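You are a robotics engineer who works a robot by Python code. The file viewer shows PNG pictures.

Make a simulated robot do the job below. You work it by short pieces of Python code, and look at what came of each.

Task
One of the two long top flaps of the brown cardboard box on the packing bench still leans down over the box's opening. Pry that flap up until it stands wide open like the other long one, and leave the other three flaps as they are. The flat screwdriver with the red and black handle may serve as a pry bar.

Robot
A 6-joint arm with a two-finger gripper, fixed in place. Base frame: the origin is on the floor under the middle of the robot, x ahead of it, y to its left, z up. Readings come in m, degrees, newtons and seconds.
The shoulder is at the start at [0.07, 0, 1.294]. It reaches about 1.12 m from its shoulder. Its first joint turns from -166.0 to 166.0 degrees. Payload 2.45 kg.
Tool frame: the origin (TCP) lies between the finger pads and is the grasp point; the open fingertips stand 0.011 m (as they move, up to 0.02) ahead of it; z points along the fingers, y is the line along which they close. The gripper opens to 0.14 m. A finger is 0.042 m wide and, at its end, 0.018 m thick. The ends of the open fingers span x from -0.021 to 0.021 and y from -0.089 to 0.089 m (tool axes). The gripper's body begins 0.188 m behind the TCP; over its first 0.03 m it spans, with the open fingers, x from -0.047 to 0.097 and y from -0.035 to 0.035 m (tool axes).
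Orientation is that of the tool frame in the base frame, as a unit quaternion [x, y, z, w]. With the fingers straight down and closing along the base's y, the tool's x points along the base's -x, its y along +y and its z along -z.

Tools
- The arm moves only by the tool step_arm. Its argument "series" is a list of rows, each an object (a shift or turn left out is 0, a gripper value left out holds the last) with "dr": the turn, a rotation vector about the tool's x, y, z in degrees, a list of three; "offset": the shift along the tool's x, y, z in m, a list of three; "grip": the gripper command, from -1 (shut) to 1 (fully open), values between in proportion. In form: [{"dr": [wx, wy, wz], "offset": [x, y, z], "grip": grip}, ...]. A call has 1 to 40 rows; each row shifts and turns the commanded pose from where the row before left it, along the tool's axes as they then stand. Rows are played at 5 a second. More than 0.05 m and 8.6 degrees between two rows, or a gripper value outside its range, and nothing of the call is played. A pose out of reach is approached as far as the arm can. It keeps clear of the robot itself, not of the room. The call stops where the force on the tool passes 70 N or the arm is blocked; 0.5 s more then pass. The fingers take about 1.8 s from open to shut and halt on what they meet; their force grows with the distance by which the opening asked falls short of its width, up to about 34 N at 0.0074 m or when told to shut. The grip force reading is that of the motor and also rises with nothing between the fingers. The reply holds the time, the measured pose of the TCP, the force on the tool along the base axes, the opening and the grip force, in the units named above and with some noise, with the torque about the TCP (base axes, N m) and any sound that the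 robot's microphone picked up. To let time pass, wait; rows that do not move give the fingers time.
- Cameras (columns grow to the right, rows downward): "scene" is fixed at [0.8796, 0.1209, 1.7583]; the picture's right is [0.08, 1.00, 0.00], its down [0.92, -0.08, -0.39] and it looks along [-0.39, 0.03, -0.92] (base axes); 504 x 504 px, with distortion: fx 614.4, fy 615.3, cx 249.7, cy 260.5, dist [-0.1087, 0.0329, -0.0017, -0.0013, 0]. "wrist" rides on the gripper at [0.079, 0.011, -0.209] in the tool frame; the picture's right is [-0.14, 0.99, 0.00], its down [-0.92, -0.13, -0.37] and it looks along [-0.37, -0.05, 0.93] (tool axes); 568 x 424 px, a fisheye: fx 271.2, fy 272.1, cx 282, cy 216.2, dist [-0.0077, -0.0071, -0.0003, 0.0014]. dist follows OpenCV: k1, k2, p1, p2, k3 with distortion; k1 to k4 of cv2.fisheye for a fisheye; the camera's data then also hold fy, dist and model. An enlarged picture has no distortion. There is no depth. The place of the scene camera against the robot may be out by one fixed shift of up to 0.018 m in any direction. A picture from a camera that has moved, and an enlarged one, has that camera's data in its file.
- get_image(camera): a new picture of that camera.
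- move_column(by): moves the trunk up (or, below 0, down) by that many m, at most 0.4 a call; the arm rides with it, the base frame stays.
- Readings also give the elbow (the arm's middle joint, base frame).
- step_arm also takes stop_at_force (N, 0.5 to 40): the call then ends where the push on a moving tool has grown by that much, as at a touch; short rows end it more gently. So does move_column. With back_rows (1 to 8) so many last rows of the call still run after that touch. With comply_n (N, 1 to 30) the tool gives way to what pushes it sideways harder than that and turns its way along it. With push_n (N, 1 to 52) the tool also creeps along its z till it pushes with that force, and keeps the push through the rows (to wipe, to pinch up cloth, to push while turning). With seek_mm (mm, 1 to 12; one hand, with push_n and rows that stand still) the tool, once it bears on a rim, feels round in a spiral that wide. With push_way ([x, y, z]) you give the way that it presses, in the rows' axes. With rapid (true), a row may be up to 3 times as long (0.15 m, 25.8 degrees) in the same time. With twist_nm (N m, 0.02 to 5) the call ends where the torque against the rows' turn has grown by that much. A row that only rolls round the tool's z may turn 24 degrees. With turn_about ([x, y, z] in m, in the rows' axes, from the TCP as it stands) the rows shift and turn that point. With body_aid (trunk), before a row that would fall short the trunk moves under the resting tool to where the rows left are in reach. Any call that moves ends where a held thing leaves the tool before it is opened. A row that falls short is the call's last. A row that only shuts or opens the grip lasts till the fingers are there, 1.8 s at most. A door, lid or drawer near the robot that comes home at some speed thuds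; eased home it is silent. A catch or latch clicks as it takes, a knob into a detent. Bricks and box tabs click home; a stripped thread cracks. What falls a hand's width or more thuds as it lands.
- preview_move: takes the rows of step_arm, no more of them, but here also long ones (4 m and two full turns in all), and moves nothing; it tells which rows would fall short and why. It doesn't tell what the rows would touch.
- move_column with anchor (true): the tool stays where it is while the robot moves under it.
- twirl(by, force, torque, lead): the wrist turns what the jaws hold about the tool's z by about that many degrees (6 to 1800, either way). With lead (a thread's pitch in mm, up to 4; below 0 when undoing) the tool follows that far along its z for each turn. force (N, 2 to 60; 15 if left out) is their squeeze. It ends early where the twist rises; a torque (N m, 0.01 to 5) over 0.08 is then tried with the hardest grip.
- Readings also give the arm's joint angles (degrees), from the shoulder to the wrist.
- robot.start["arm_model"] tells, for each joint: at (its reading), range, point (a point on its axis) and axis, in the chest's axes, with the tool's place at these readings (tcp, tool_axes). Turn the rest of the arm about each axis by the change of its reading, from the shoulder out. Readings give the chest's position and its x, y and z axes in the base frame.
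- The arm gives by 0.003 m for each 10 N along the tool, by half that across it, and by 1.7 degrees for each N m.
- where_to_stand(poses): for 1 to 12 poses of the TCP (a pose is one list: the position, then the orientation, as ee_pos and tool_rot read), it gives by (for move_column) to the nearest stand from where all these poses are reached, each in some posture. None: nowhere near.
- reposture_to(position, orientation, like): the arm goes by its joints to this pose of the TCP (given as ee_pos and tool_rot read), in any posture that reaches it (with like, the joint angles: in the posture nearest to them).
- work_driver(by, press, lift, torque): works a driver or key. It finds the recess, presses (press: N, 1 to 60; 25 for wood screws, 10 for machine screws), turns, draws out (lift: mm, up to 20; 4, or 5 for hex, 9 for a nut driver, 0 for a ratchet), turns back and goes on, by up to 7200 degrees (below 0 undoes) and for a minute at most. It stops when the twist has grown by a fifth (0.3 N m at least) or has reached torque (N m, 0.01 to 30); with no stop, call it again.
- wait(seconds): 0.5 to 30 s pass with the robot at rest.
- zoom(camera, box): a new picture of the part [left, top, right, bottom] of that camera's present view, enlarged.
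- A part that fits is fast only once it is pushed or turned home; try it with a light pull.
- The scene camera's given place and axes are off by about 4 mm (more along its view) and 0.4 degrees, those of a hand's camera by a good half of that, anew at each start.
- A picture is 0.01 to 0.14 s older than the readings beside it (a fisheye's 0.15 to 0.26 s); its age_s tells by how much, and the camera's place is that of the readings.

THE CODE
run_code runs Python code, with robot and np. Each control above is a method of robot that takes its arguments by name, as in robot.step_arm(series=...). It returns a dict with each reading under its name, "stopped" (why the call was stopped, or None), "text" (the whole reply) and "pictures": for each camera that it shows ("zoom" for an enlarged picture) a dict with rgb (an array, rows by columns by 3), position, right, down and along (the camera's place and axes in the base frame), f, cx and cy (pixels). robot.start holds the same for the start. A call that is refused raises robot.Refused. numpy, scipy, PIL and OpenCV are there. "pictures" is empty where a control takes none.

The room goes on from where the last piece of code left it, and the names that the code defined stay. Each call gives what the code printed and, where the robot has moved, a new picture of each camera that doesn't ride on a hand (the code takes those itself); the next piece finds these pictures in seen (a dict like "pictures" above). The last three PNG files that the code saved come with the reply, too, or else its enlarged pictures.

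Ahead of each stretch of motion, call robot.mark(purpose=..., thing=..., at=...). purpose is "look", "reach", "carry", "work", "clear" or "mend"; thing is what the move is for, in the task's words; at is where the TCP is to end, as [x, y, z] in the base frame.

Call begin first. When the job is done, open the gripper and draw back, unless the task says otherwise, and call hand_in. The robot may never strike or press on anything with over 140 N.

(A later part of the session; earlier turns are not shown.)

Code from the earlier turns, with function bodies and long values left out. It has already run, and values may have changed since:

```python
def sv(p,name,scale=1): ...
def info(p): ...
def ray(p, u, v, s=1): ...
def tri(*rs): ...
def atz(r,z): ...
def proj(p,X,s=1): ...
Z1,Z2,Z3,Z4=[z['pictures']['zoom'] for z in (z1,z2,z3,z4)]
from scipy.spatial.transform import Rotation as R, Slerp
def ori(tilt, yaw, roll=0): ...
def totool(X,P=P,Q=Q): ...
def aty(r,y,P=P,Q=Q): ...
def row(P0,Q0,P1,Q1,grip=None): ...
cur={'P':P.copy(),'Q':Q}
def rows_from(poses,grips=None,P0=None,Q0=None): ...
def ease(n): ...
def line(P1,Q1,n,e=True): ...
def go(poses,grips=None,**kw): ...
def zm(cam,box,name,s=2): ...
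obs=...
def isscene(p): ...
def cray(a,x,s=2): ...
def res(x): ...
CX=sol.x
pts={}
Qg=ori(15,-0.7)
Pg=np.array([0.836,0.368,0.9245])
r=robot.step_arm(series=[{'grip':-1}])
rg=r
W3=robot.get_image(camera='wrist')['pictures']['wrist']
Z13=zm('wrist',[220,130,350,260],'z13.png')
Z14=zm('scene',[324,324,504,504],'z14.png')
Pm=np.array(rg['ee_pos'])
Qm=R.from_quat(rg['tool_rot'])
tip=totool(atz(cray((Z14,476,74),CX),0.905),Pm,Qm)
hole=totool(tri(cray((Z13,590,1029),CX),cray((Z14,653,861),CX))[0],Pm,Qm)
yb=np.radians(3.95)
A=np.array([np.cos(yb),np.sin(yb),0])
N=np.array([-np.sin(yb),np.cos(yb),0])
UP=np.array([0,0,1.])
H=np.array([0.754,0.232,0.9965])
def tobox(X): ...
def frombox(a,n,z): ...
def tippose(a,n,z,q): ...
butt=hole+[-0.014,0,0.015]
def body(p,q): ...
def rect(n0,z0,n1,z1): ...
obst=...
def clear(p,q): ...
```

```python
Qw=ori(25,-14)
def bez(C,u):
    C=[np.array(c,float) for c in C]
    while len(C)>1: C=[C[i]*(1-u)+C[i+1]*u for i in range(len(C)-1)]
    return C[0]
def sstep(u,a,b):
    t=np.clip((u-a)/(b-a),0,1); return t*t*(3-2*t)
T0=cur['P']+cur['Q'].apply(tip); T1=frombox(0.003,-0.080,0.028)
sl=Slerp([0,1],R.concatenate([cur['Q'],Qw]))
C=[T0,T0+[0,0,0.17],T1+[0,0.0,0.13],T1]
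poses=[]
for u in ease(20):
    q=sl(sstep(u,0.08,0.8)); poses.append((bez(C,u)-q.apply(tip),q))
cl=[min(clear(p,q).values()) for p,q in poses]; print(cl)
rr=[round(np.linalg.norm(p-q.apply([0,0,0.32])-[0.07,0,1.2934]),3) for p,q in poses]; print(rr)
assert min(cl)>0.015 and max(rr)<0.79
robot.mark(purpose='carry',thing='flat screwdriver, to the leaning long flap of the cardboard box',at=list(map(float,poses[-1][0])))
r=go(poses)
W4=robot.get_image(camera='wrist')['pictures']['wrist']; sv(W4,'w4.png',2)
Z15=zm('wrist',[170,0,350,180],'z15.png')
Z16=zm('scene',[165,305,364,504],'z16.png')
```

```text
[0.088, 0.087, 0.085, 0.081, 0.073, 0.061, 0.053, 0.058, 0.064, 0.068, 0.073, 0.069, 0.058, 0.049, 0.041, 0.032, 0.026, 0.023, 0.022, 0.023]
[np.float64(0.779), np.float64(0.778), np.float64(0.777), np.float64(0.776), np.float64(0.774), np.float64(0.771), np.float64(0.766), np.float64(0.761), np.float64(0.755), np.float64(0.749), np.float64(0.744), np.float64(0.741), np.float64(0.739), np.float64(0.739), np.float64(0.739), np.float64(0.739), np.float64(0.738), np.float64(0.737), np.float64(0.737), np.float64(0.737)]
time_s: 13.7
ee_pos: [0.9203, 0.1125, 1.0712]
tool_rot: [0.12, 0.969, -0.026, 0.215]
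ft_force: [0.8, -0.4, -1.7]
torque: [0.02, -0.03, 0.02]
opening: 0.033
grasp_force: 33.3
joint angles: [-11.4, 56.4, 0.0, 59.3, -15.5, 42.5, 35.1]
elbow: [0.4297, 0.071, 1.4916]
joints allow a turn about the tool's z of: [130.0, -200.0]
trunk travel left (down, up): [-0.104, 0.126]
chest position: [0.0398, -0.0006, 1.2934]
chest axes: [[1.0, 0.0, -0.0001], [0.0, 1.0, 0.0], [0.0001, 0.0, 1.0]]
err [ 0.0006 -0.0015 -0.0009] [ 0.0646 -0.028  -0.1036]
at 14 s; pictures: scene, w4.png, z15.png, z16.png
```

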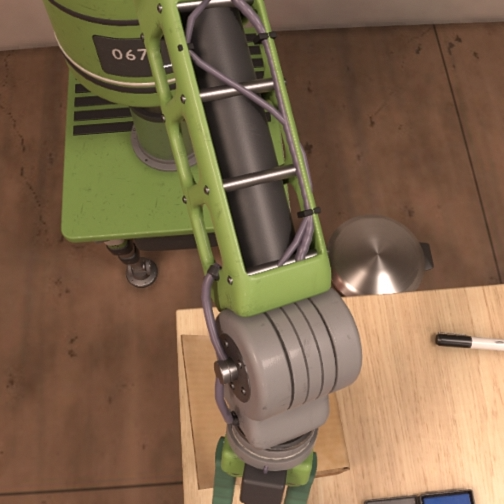

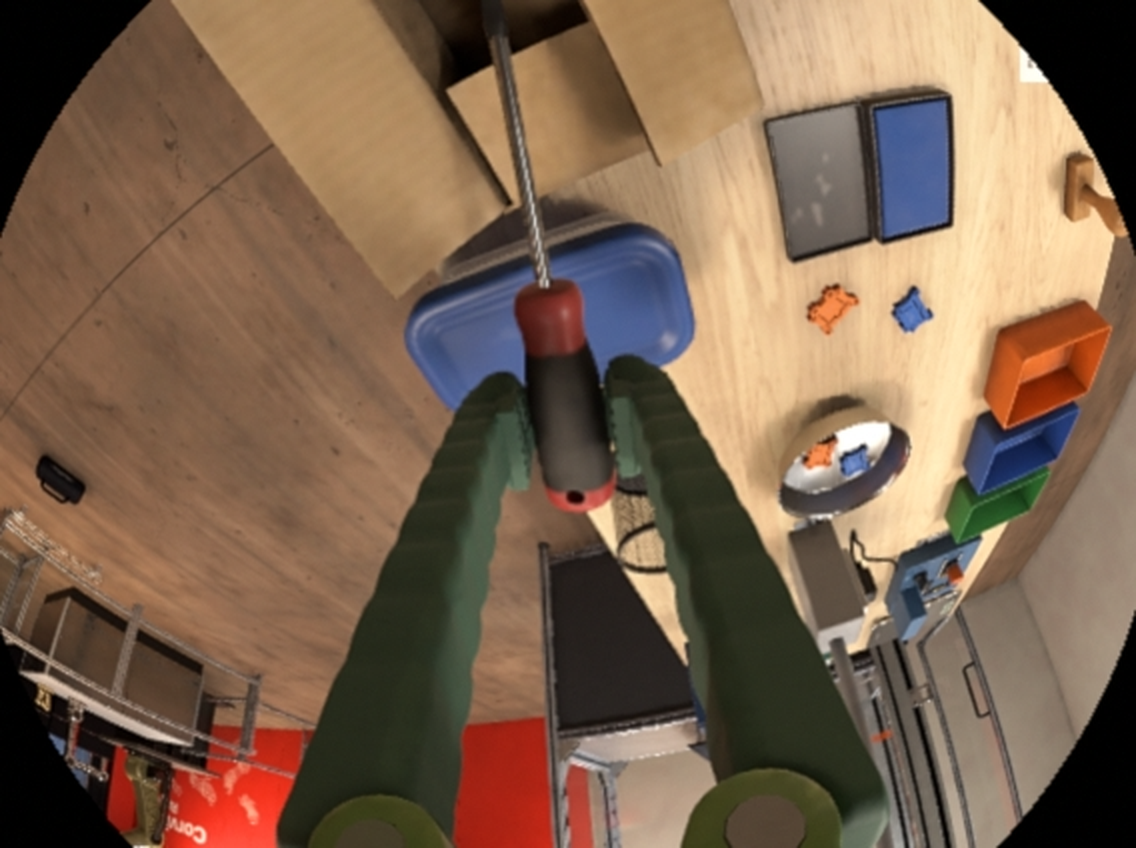

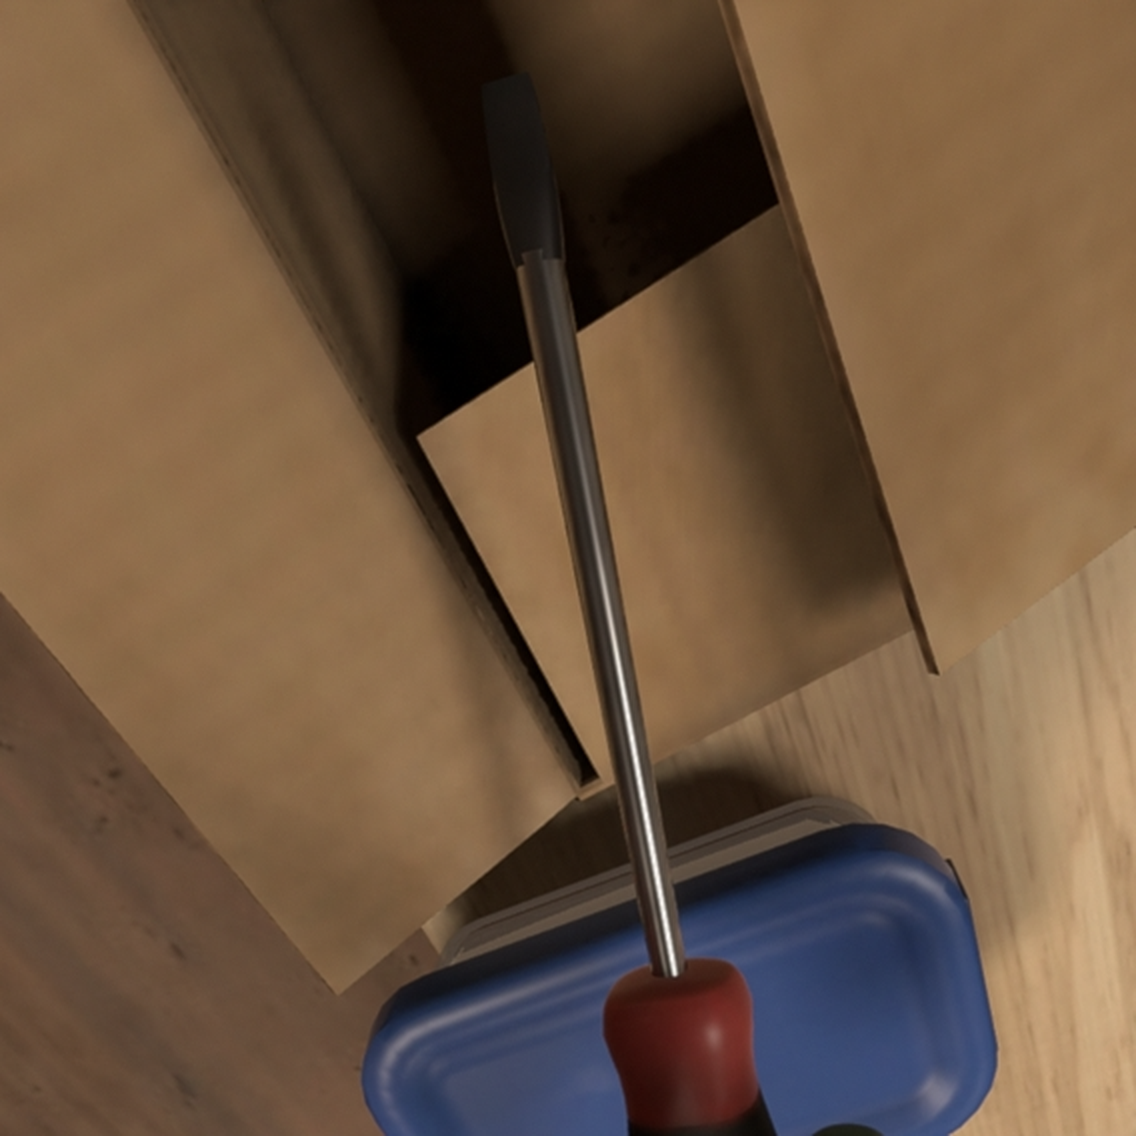

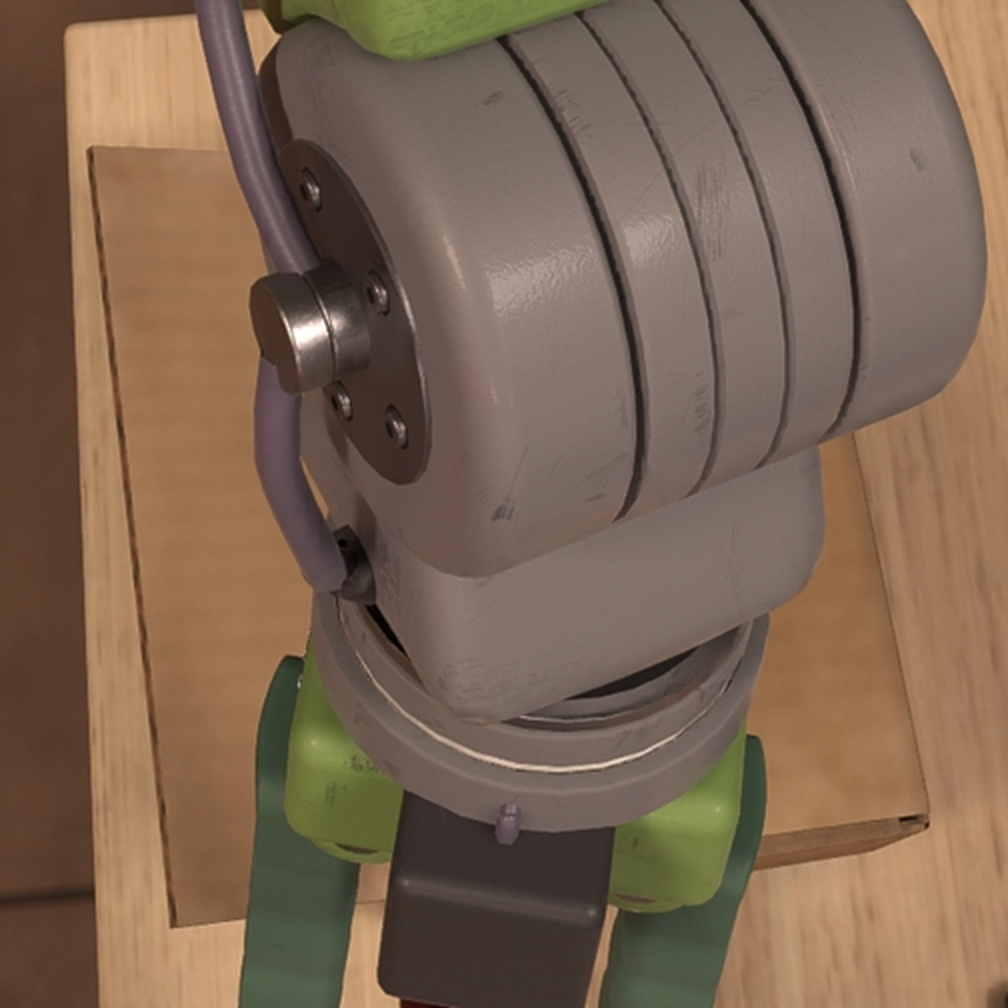

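```python
Pm=np.array(r['ee_pos']);Qm=R.from_quat(r['tool_rot'])
Tm=Pm+Qm.apply(tip)
print('tip',tobox(Tm),tobox(atz(cray((Z15,506,78),CX),Tm[2])))
chk=[]
for k,uv in {'far short flap corner':(417,437),'closed flap tip far':(939,674),'open flap tip far':(337,995)}.items():
    X=atz(cray((Z15,*uv),CX),pts[k][2]); print(k,tobox(pts[k]),tobox(X),tobox(tri(*[cray(a,CX) for a in obs[k]+[(Z15,*uv)]])[0])); chk.append(np.linalg.norm(X-pts[k]))
assert max(chk)<0.005
def arc(th,rad=0.050): return (-rad*np.cos(np.radians(th)),rad*np.sin(np.radians(th)))
C=[(-0.080,0.028),(-0.078,0.008),(-0.052,0.003),arc(17)]
nz=[bez(C,u) for u in (0.08,0.25,0.45,0.65,0.83,1)]+[arc(t) for t in (24,31,38,45,52,58,63,66)]
poses=[tippose(0.003,*p,Qw) for p in nz]
print([clear(p,q)['top'] for p,q in poses])
robot.mark(purpose='work',thing='leaning long top flap of the cardboard box',at=list(map(float,poses[-1][0])))
r=go(poses)
W5=robot.get_image(camera='wrist')['pictures']['wrist']; sv(W5,'w5.png',2)
Z17=zm('wrist',[170,0,350,180],'z17.png')
Z18=zm('scene',[165,305,364,504],'z18.png')
```

```text
tip [ 0.0036 -0.0812  0.0271] [ 0.003  -0.0816  0.0271]
far short flap corner [ 0.0301 -0.1188 -0.0032] [ 0.0305 -0.1186 -0.0032] [ 0.0302 -0.1187 -0.0032]
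closed flap tip far [ 0.0913 -0.0541  0.0301] [ 0.0913 -0.0538  0.0301] [ 0.0912 -0.054   0.0302]
open flap tip far [ 0.0913 -0.176   0.0372] [ 0.0912 -0.1755  0.0372] [ 0.0913 -0.1759  0.0371]
[0.022, 0.014, 0.009, 0.007, 0.009, 0.013, 0.019, 0.024, 0.029, 0.034, 0.038, 0.041, 0.043, 0.044]
time_s: 16.9
ee_pos: [0.9153, 0.1729, 1.0891]
tool_rot: [0.12, 0.969, -0.026, 0.215]
ft_force: [0.1, -0.6, -0.2]
torque: [-0.03, -0.04, 0.02]
opening: 0.033
grasp_force: 34.2
joint angles: [-16.0, 57.3, 0.0, 54.7, -16.7, 47.3, 39.3]
elbow: [0.4277, 0.1009, 1.4863]
joints allow a turn about the tool's z of: [130.0, -210.0]
trunk travel left (down, up): [-0.104, 0.126]
chest position: [0.0396, -0.0006, 1.2934]
chest axes: [[1.0, 0.0, 0.0001], [0.0, 1.0, 0.0], [-0.0001, 0.0, 1.0]]
err [-0.0003 -0.0006 -0.0007] [ 0.0646 -0.028  -0.1036]
at 17 s; pictures: scene, w5.png, z17.png, z18.png
```

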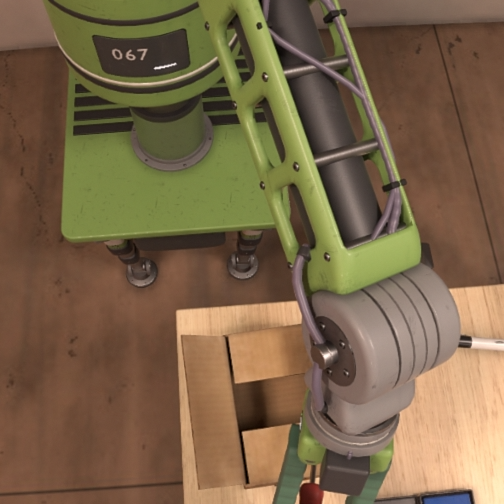

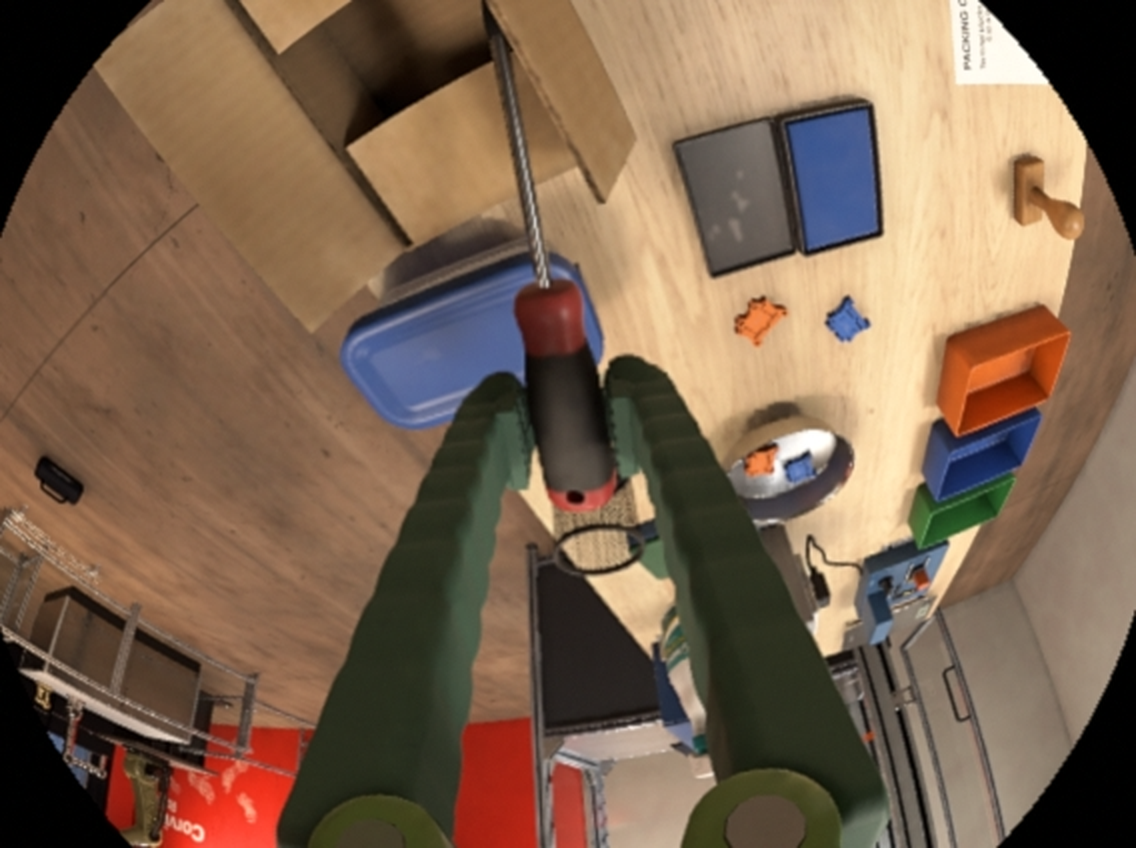

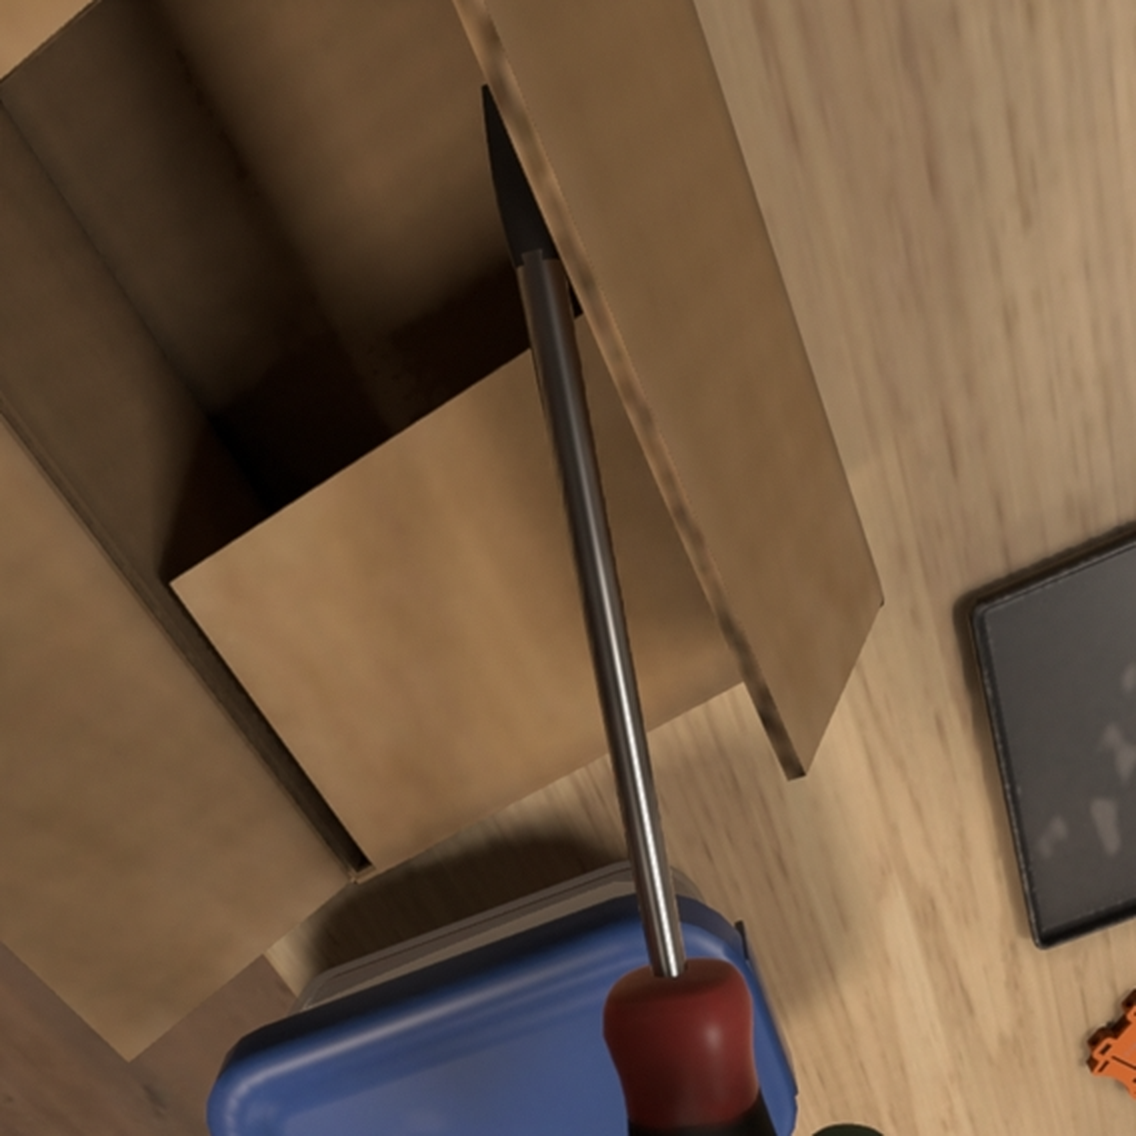

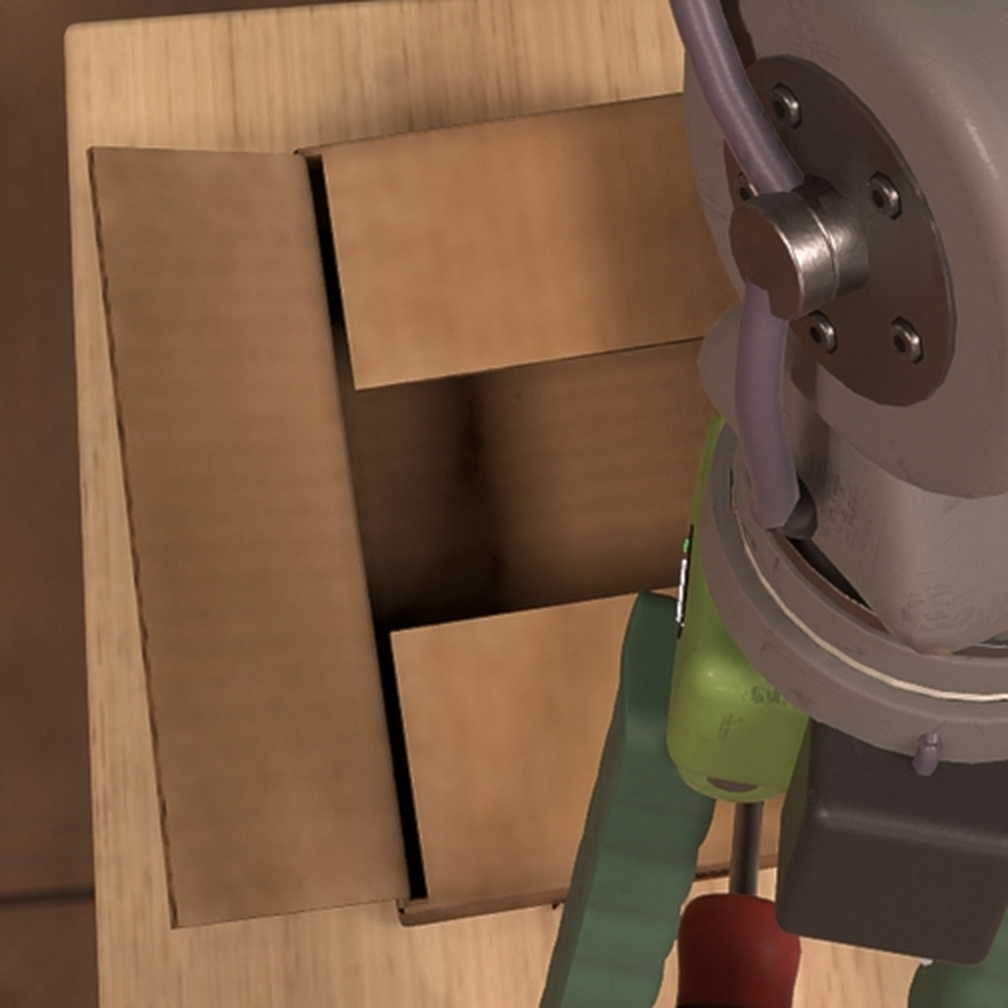

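```python
def ata(rr,a):
    o,d=rr; t=(a-(o-H)@A)/(d@A); return tobox(o+t*d)
def ang(b): return np.degrees(np.arctan2(b[2],-b[1]))%360,np.hypot(b[1],b[2])
b=ata(cray((Z17,796,777),CX),0.0913); print(b,ang(b))
ths=66+(150-66)*ease(14)
poses=[tippose(0.003,*arc(t),Qw) for t in ths]
robot.mark(purpose='work',thing='leaning long top flap of the cardboard box',at=list(map(float,poses[-1][0])))
r=go(poses)
W6=robot.get_image(camera='wrist')['pictures']['wrist']; sv(W6,'w6.png',2)
Z19=zm('wrist',[170,0,350,180],'z19.png')
Z20=zm('scene',[165,305,364,504],'z20.png')
```

```text
[ 0.0913 -0.0217  0.0577] (np.float64(69.35904563616857), np.float64(0.06167930964559851))
time_s: 19.9
ee_pos: [0.9123, 0.2348, 1.0674]
tool_rot: [0.119, 0.97, -0.025, 0.212]
ft_force: [0.3, -0.2, -0.1]
torque: [0.05, 0.09, 0.01]
opening: 0.033
grasp_force: 33.9
joint angles: [-20.6, 62.0, 0.0, 48.2, -17.9, 50.4, 43.9]
elbow: [0.4315, 0.1373, 1.4531]
joints allow a turn about the tool's z of: [120.0, -210.0]
trunk travel left (down, up): [-0.104, 0.126]
chest position: [0.0398, -0.0007, 1.2934]
chest axes: [[1.0, 0.0, -0.0001], [0.0, 1.0, 0.0001], [0.0001, -0.0001, 1.0]]
err [ 0.0011 -0.0022 -0.0017] [0.1949 0.3191 0.0366]
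at 20 s; pictures: scene, w6.png, z19.png, z20.png
```

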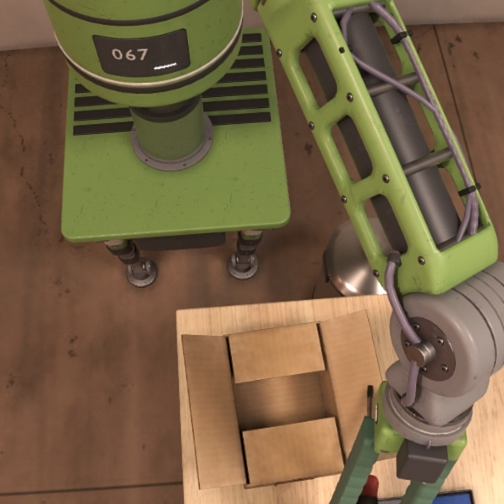

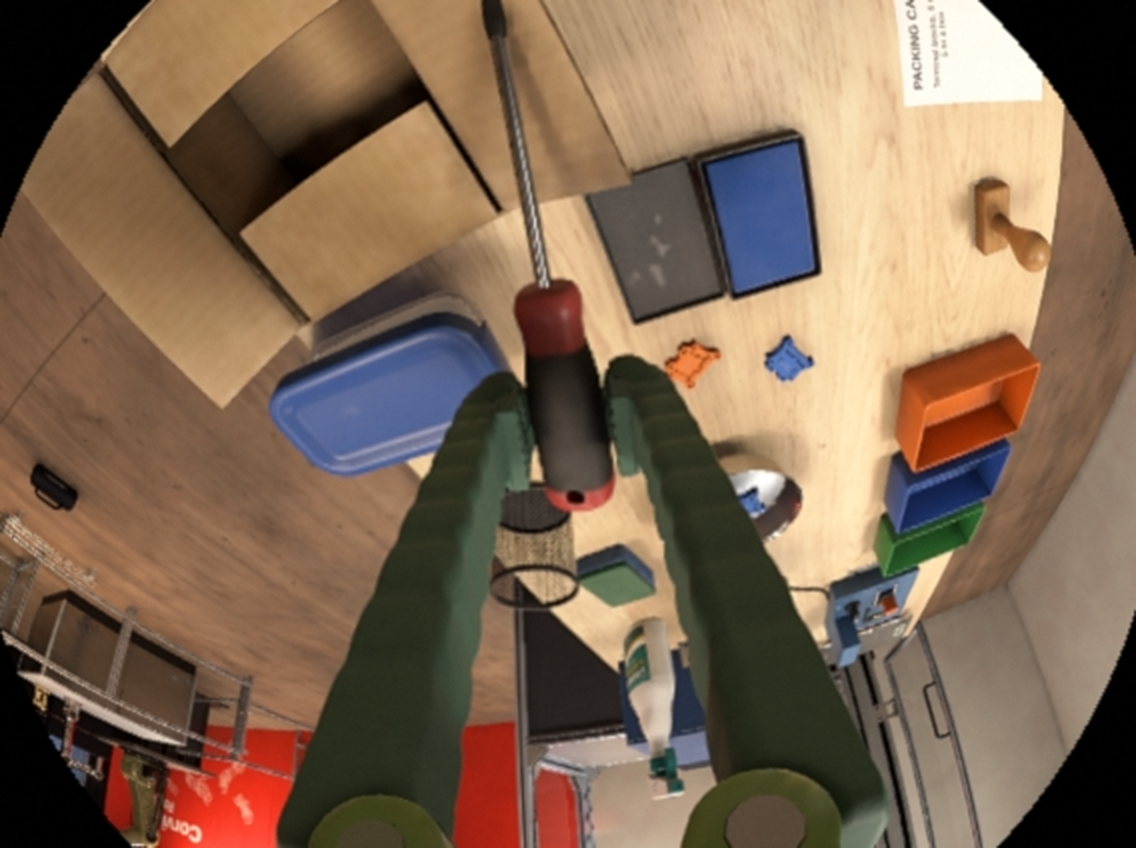

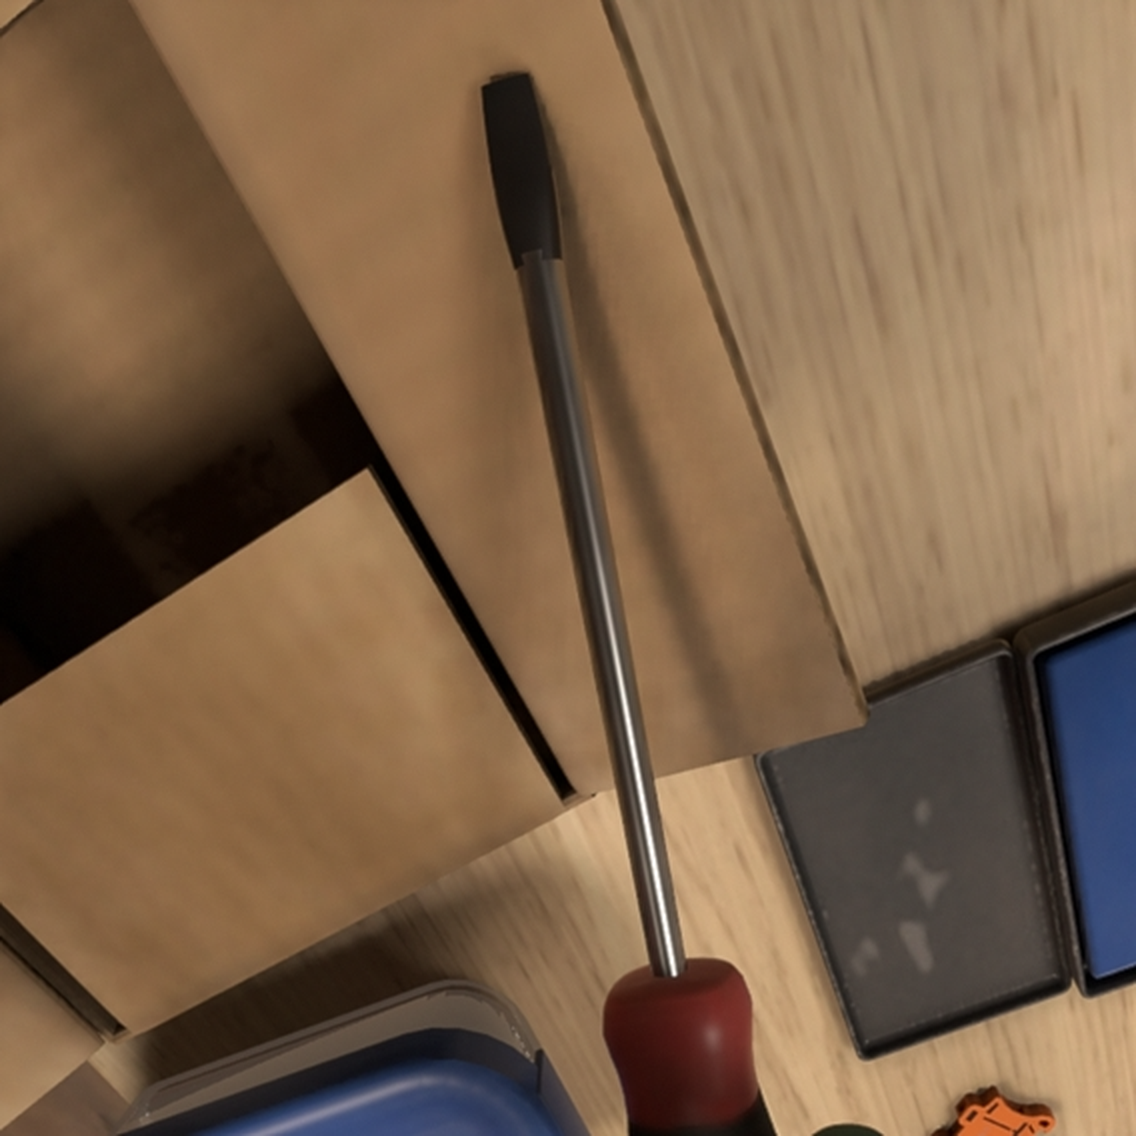

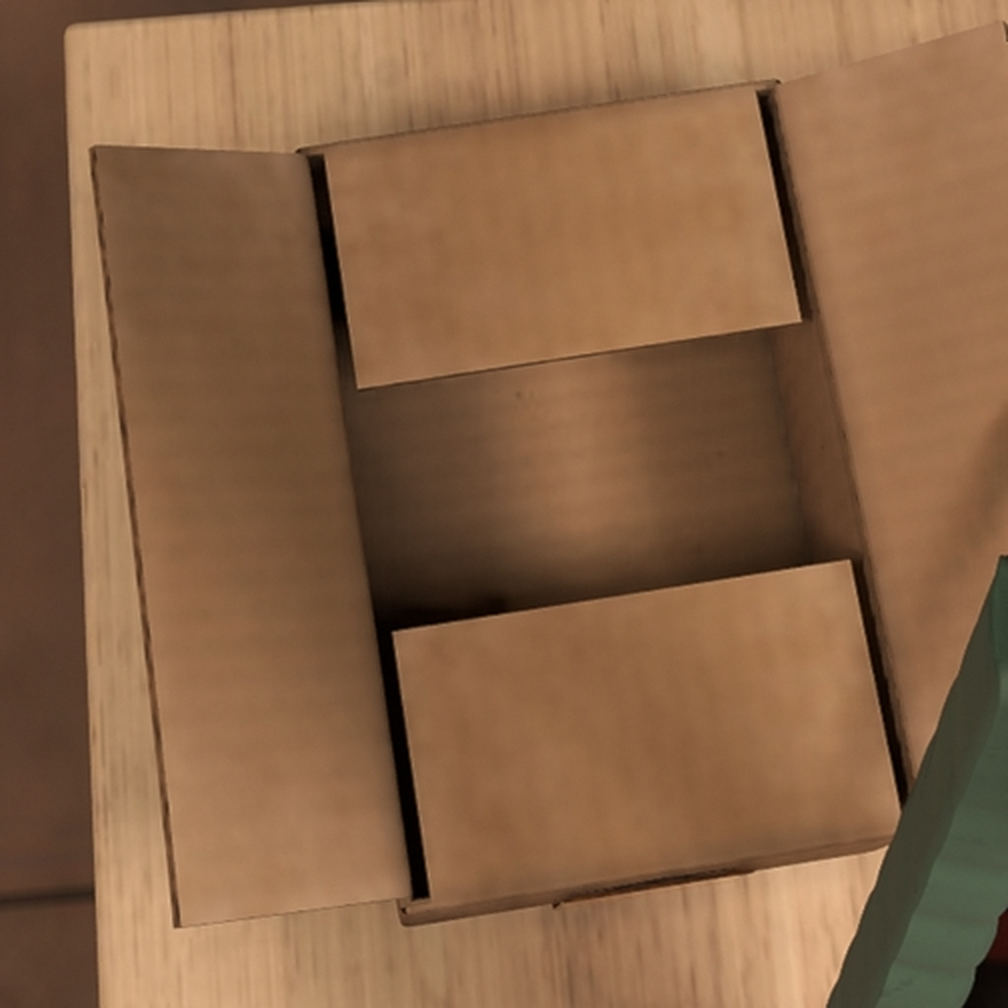

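```python
b=ata(cray((Z19,866,721),CX),0.0913); print(b,ang(b))
poses=[tippose(0.003,*arc(t),Qw) for t in (153,158,162,163,163,163)]
robot.mark(purpose='work',thing='leaning long top flap of the cardboard box',at=list(map(float,poses[-1][0])))
r=go(poses)
Z21=zm('scene',[170,285,389,504],'z21.png')
C=[arc(163),(0.042,0.034),(0.026,0.046)]
poses=[tippose(0.003,*bez(C,u),Qw) for u in ease(7)]
robot.mark(purpose='clear',thing='long top flap of the cardboard box',at=list(map(float,poses[-1][0])))
r=go(poses)
Z22=zm('wrist',[170,0,350,180],'z22.png')
Z23=zm('scene',[170,285,389,504],'z23.png')
```

```text
[0.0913 0.056  0.0292] (np.float64(152.43220216449134), np.float64(0.06313897412137753))
time_s: 21.2
ee_pos: [0.9116, 0.2388, 1.0582]
tool_rot: [0.12, 0.969, -0.025, 0.216]
ft_force: [0.8, -0.9, -0.3]
mean force: [0.68, 0.36, -0.3]
torque: [0.01, 0.07, 0.03]
opening: 0.033
grasp_force: 34.3
joint angles: [-21.0, 62.5, 0.0, 48.9, -18.6, 49.1, 44.9]
elbow: [0.433, 0.1374, 1.4513]
joints allow a turn about the tool's z of: [120.0, -210.0]
trunk travel left (down, up): [-0.104, 0.126]
chest position: [0.0398, -0.0006, 1.2934]
chest axes: [[1.0, 0.0, -0.0001], [0.0, 1.0, 0.0], [0.0001, 0.0, 1.0]]
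err [ 0.0007 -0.0027 -0.0005] [ 0.1619 -0.1526 -0.076 ]
time_s: 22.9
ee_pos: [0.9132, 0.2185, 1.0891]
tool_rot: [0.12, 0.968, -0.025, 0.218]
ft_force: [0.4, -0.1, -1.4]
torque: [0.02, -0.02, -0.03]
opening: 0.033
grasp_force: 33.8
joint angles: [-19.5, 59.5, 0.0, 50.2, -17.7, 50.1, 42.6]
elbow: [0.4292, 0.1238, 1.4684]
joints allow a turn about the tool's z of: [130.0, -210.0]
trunk travel left (down, up): [-0.104, 0.126]
chest position: [0.0396, -0.0006, 1.2934]
chest axes: [[1.0, 0.0, 0.0001], [0.0, 1.0, 0.0], [-0.0001, 0.0, 1.0]]
err [ 0.0008 -0.0012 -0.001 ] [ 0.1317 -0.3994 -0.0836]
at 23 s; pictures: scene, z21.png, z22.png, z23.png
```

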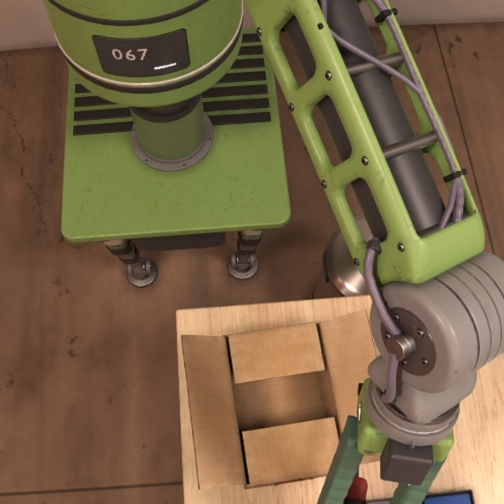

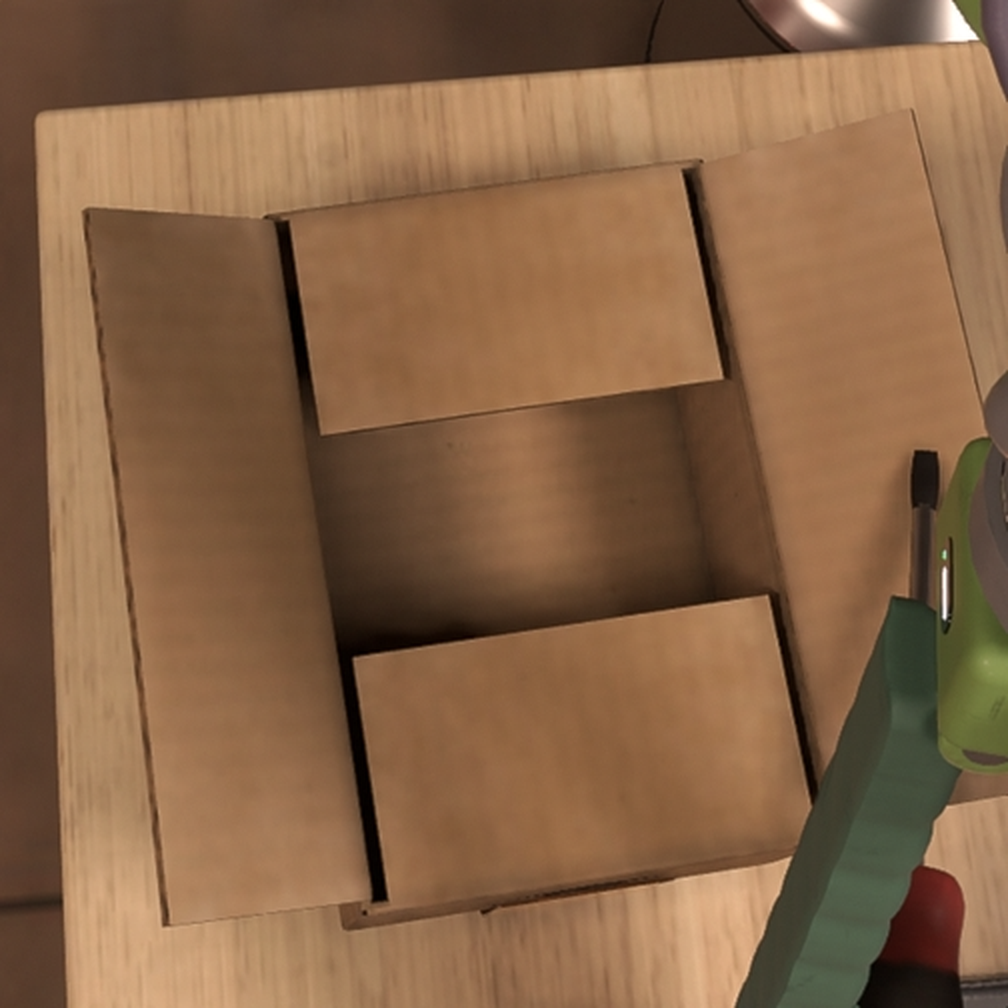

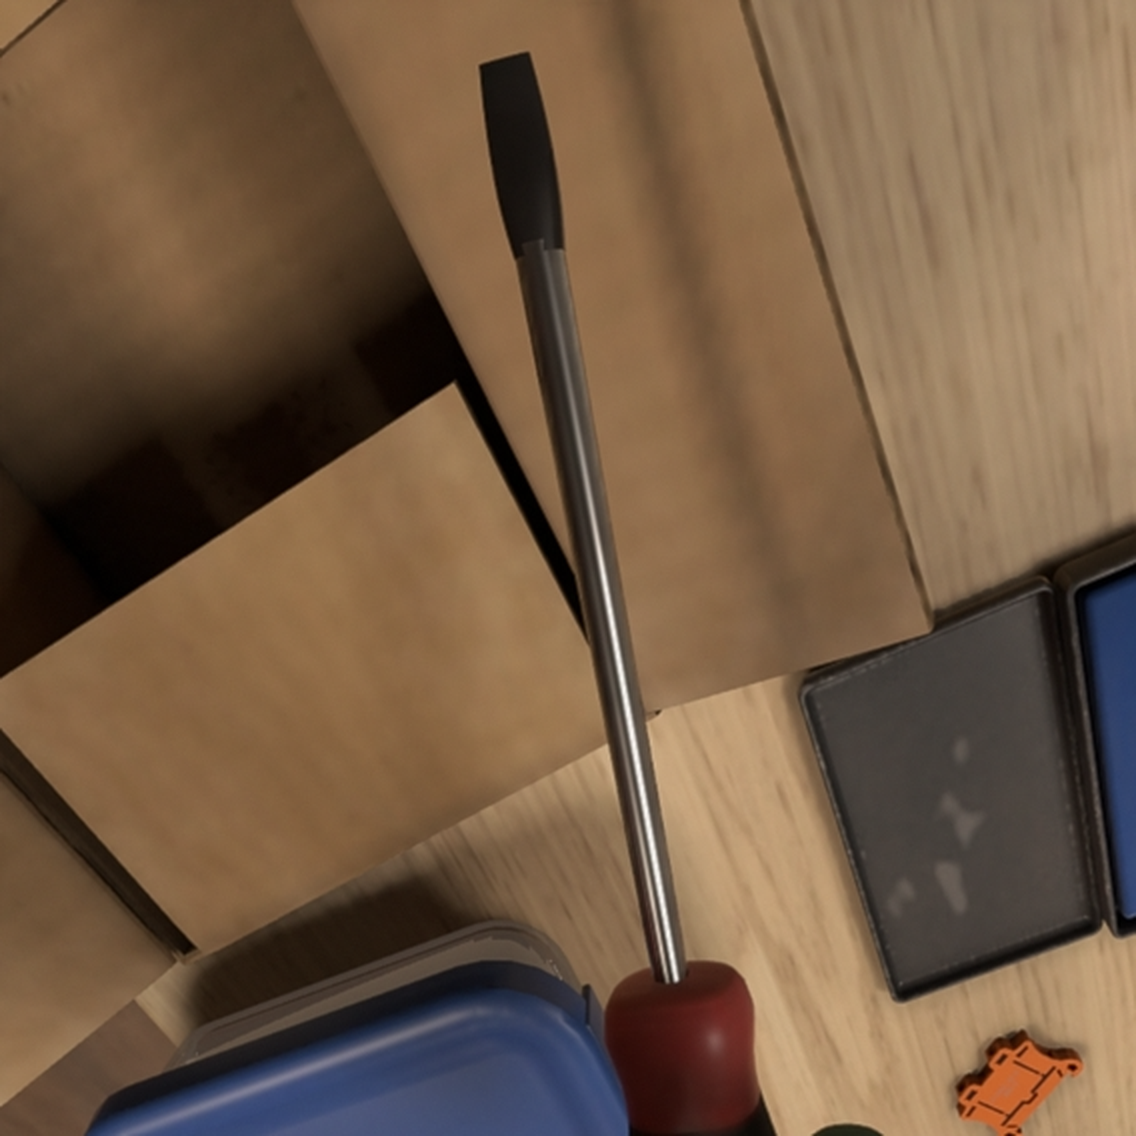

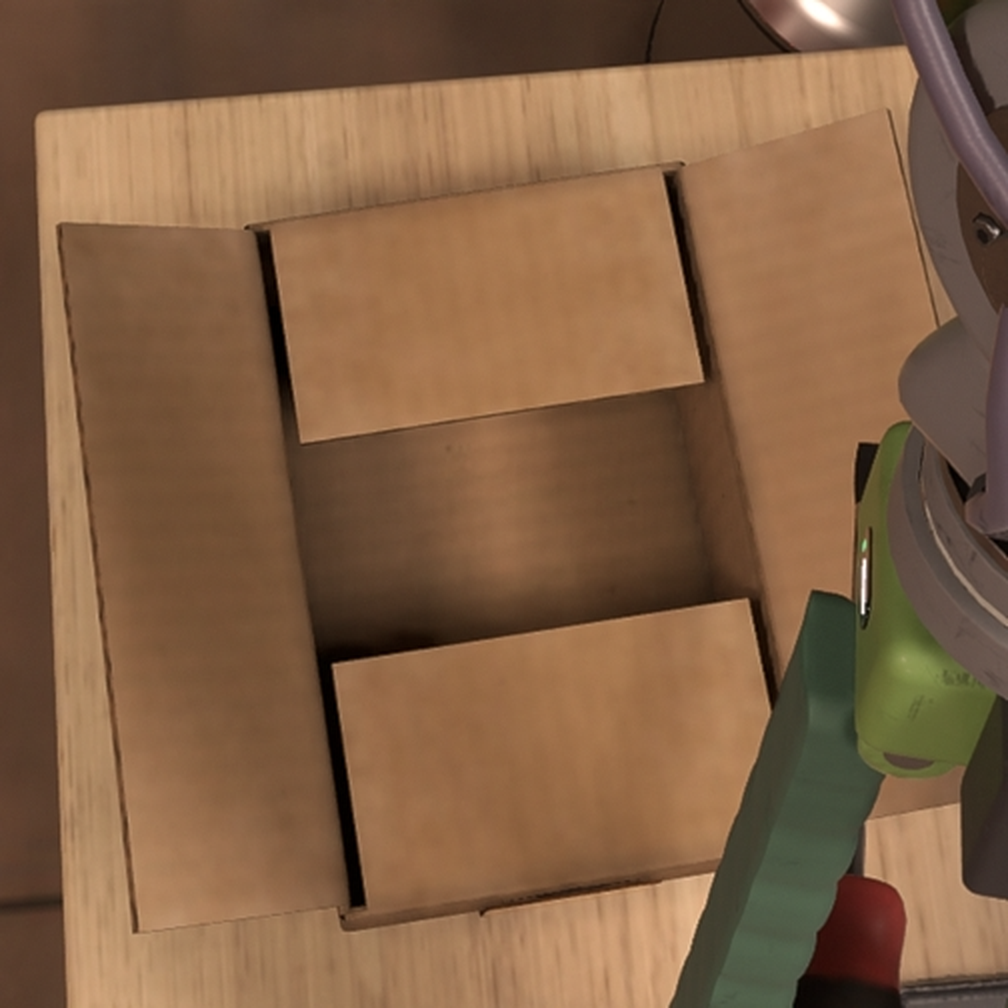

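```python
b=ata(cray((Z22,931,630),CX),0.0913); print('pried flap, wrist',b,ang(b))
b=ata(cray((Z23,889,110),CX),-0.0908); print('pried flap, scene',b,ang(b))
for nm,a0,a1,z in (('other flap near',(Z1,92,147),(Z23,61,224),1.035),('other flap far',(Z1,175,927),(Z23,136,932),1.034),('box corner',(Z1,297,150),(Z23,247,227),0.9934),('box corner +y',(Z1,778,80),(Z23,683,163),0.9934),('short near',(Z1,356,390),(Z23,301,443),0.994),('short far',(Z1,390,632),(Z23,332,663),0.9933)):
    print(nm,atz(cray(a1,CX),z)-atz(cray(a0,CX),z))
print('other flap angle',180-np.degrees(np.arctan2(0.0372,0.176-0.1235)))
Pm=np.array(r['ee_pos']);Qm=R.from_quat(r['tool_rot'])
piv=np.array([0,0,0.008])
for uv in ((506,78),(504,59)):
    o,d=cray((Z22,*uv),CX); o=totool(o,Pm,Qm); d=Qm.inv().apply(d)
    ts=np.linspace(0.17,0.24,1401); X=o+ts[:,None]*d; i=np.argmin(abs(np.linalg.norm(X-piv,axis=1)-np.linalg.norm(tip-piv))); print(X[i])
Z24=zm('wrist',[220,130,350,260],'z24.png')
```

```text
pried flap, wrist [0.0913 0.0538 0.0299] (np.float64(150.9144967072627), np.float64(0.06159656431318974))
pried flap, scene [-0.0908  0.0569  0.031 ] (np.float64(151.3999750476098), np.float64(0.06475324284824997))
other flap near [ 0.0003  0.0002 -0.    ]
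other flap far [-0.  0.  0.]
box corner [0.0004 0.     0.    ]
box corner +y [ 0.0002 -0.0003  0.    ]
short near [-0.0003  0.0002  0.    ]
short far [-0.0002  0.0002  0.    ]
other flap angle 144.67970352627785
[ 0.1665 -0.0021 -0.0263]
[ 0.1651 -0.0015 -0.0329]
at 23 s; pictures: z24.png
```

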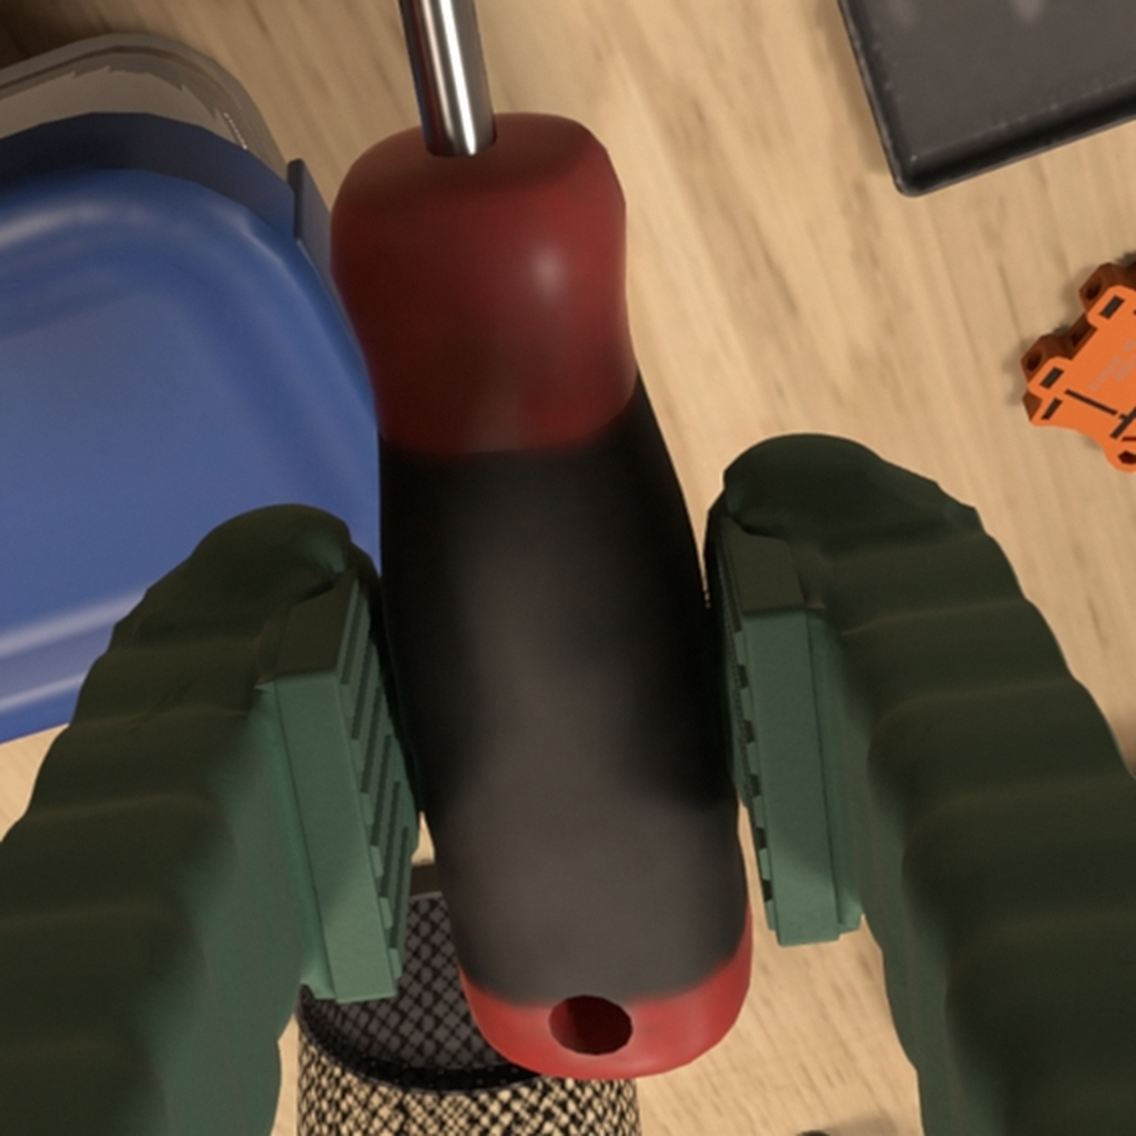

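```python
tip=np.array([0.1654,-0.0005,-0.0319])
obst['closed']=rect(0,0,0.057,0.031)
Qp=ori(17.2,-0.7); Pp=np.array([0.833,0.368,0.9245])
P1=Pp+[0,0,0.007]
sl=Slerp([0,1],R.concatenate([cur['Q'],Qp]))
C=[cur['P'],cur['P']+[-0.035,0.10,0.045],P1+[0,0.005,0.17],P1]
poses=[(bez(C,u),sl(sstep(u,0.1,0.9))) for u in ease(17)]
cl=[min(clear(p,q).values()) for p,q in poses]; print(cl)
rr=[float(round(np.linalg.norm(p-q.apply([0,0,0.32])-[0.07,0,1.2934]),3)) for p,q in poses]; print(rr)
print([float(round((p+q.apply(tip))[2],3)) for p,q in poses])
assert min(cl)>0.015 and max(rr)<0.79
robot.mark(purpose='carry',thing='flat screwdriver, back to its place on the packing bench',at=list(map(float,Pp)))
r=go(poses)
if r and r['stopped'] is None: r=go(line(Pp,Qp,4,e=False),stop_at_force=3)
W7=robot.get_image(camera='wrist')['pictures']['wrist']; sv(W7,'w7.png',2)
Z25=zm('scene',[324,324,504,504],'z25.png')
```

```text
[0.03, 0.029, 0.028, 0.032, 0.043, 0.049, 0.052, 0.045, 0.035, 0.026, 0.024, 0.029, 0.032, 0.034, 0.035, 0.035, 0.035]
[0.76, 0.76, 0.761, 0.761, 0.762, 0.764, 0.765, 0.766, 0.767, 0.767, 0.766, 0.766, 0.765, 0.765, 0.765, 0.765, 0.766]
[1.05, 1.053, 1.058, 1.063, 1.067, 1.07, 1.07, 1.066, 1.056, 1.041, 1.021, 0.998, 0.973, 0.949, 0.93, 0.917, 0.913]
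time_s: 26.7
ee_pos: [0.8345, 0.3666, 0.9279]
tool_rot: [0.01, 0.989, 0.002, 0.15]
ft_force: [0.6, 0.4, -1.1]
torque: [0.0, -0.05, -0.01]
opening: 0.033
grasp_force: 33.5
joint angles: [-28.8, 71.9, 0.0, 47.1, -11.3, 46.4, 36.7]
elbow: [0.4297, 0.1963, 1.3877]
joints allow a turn about the tool's z of: [130.0, -210.0]
trunk travel left (down, up): [-0.104, 0.126]
chest position: [0.0396, -0.0006, 1.2934]
chest axes: [[1.0, 0.0, 0.0001], [0.0, 1.0, 0.0], [-0.0001, 0.0, 1.0]]
err [ 0.0015 -0.0014 -0.0036] [ 0.3975 -0.0509 -0.3984]
time_s: 27.8
ee_pos: [0.8331, 0.3654, 0.9234]
tool_rot: [0.01, 0.989, 0.002, 0.15]
ft_force: [0.5, -0.2, -0.5]
torque: [-0.01, -0.05, -0.01]
opening: 0.033
grasp_force: 33.7
joint angles: [-28.7, 72.2, 0.0, 47.1, -11.4, 46.1, 36.6]
elbow: [0.4304, 0.1974, 1.3803]
joints allow a turn about the tool's z of: [130.0, -210.0]
trunk travel left (down, up): [-0.104, 0.126]
chest position: [0.0397, -0.0006, 1.2934]
chest axes: [[1.0, 0.0, 0.0], [0.0, 1.0, 0.0], [0.0, 0.0, 1.0]]
err [ 0.0001 -0.0026 -0.0011] [ 0.3975 -0.0509 -0.3984]
at 28 s; pictures: scene, w7.png, z25.png
```

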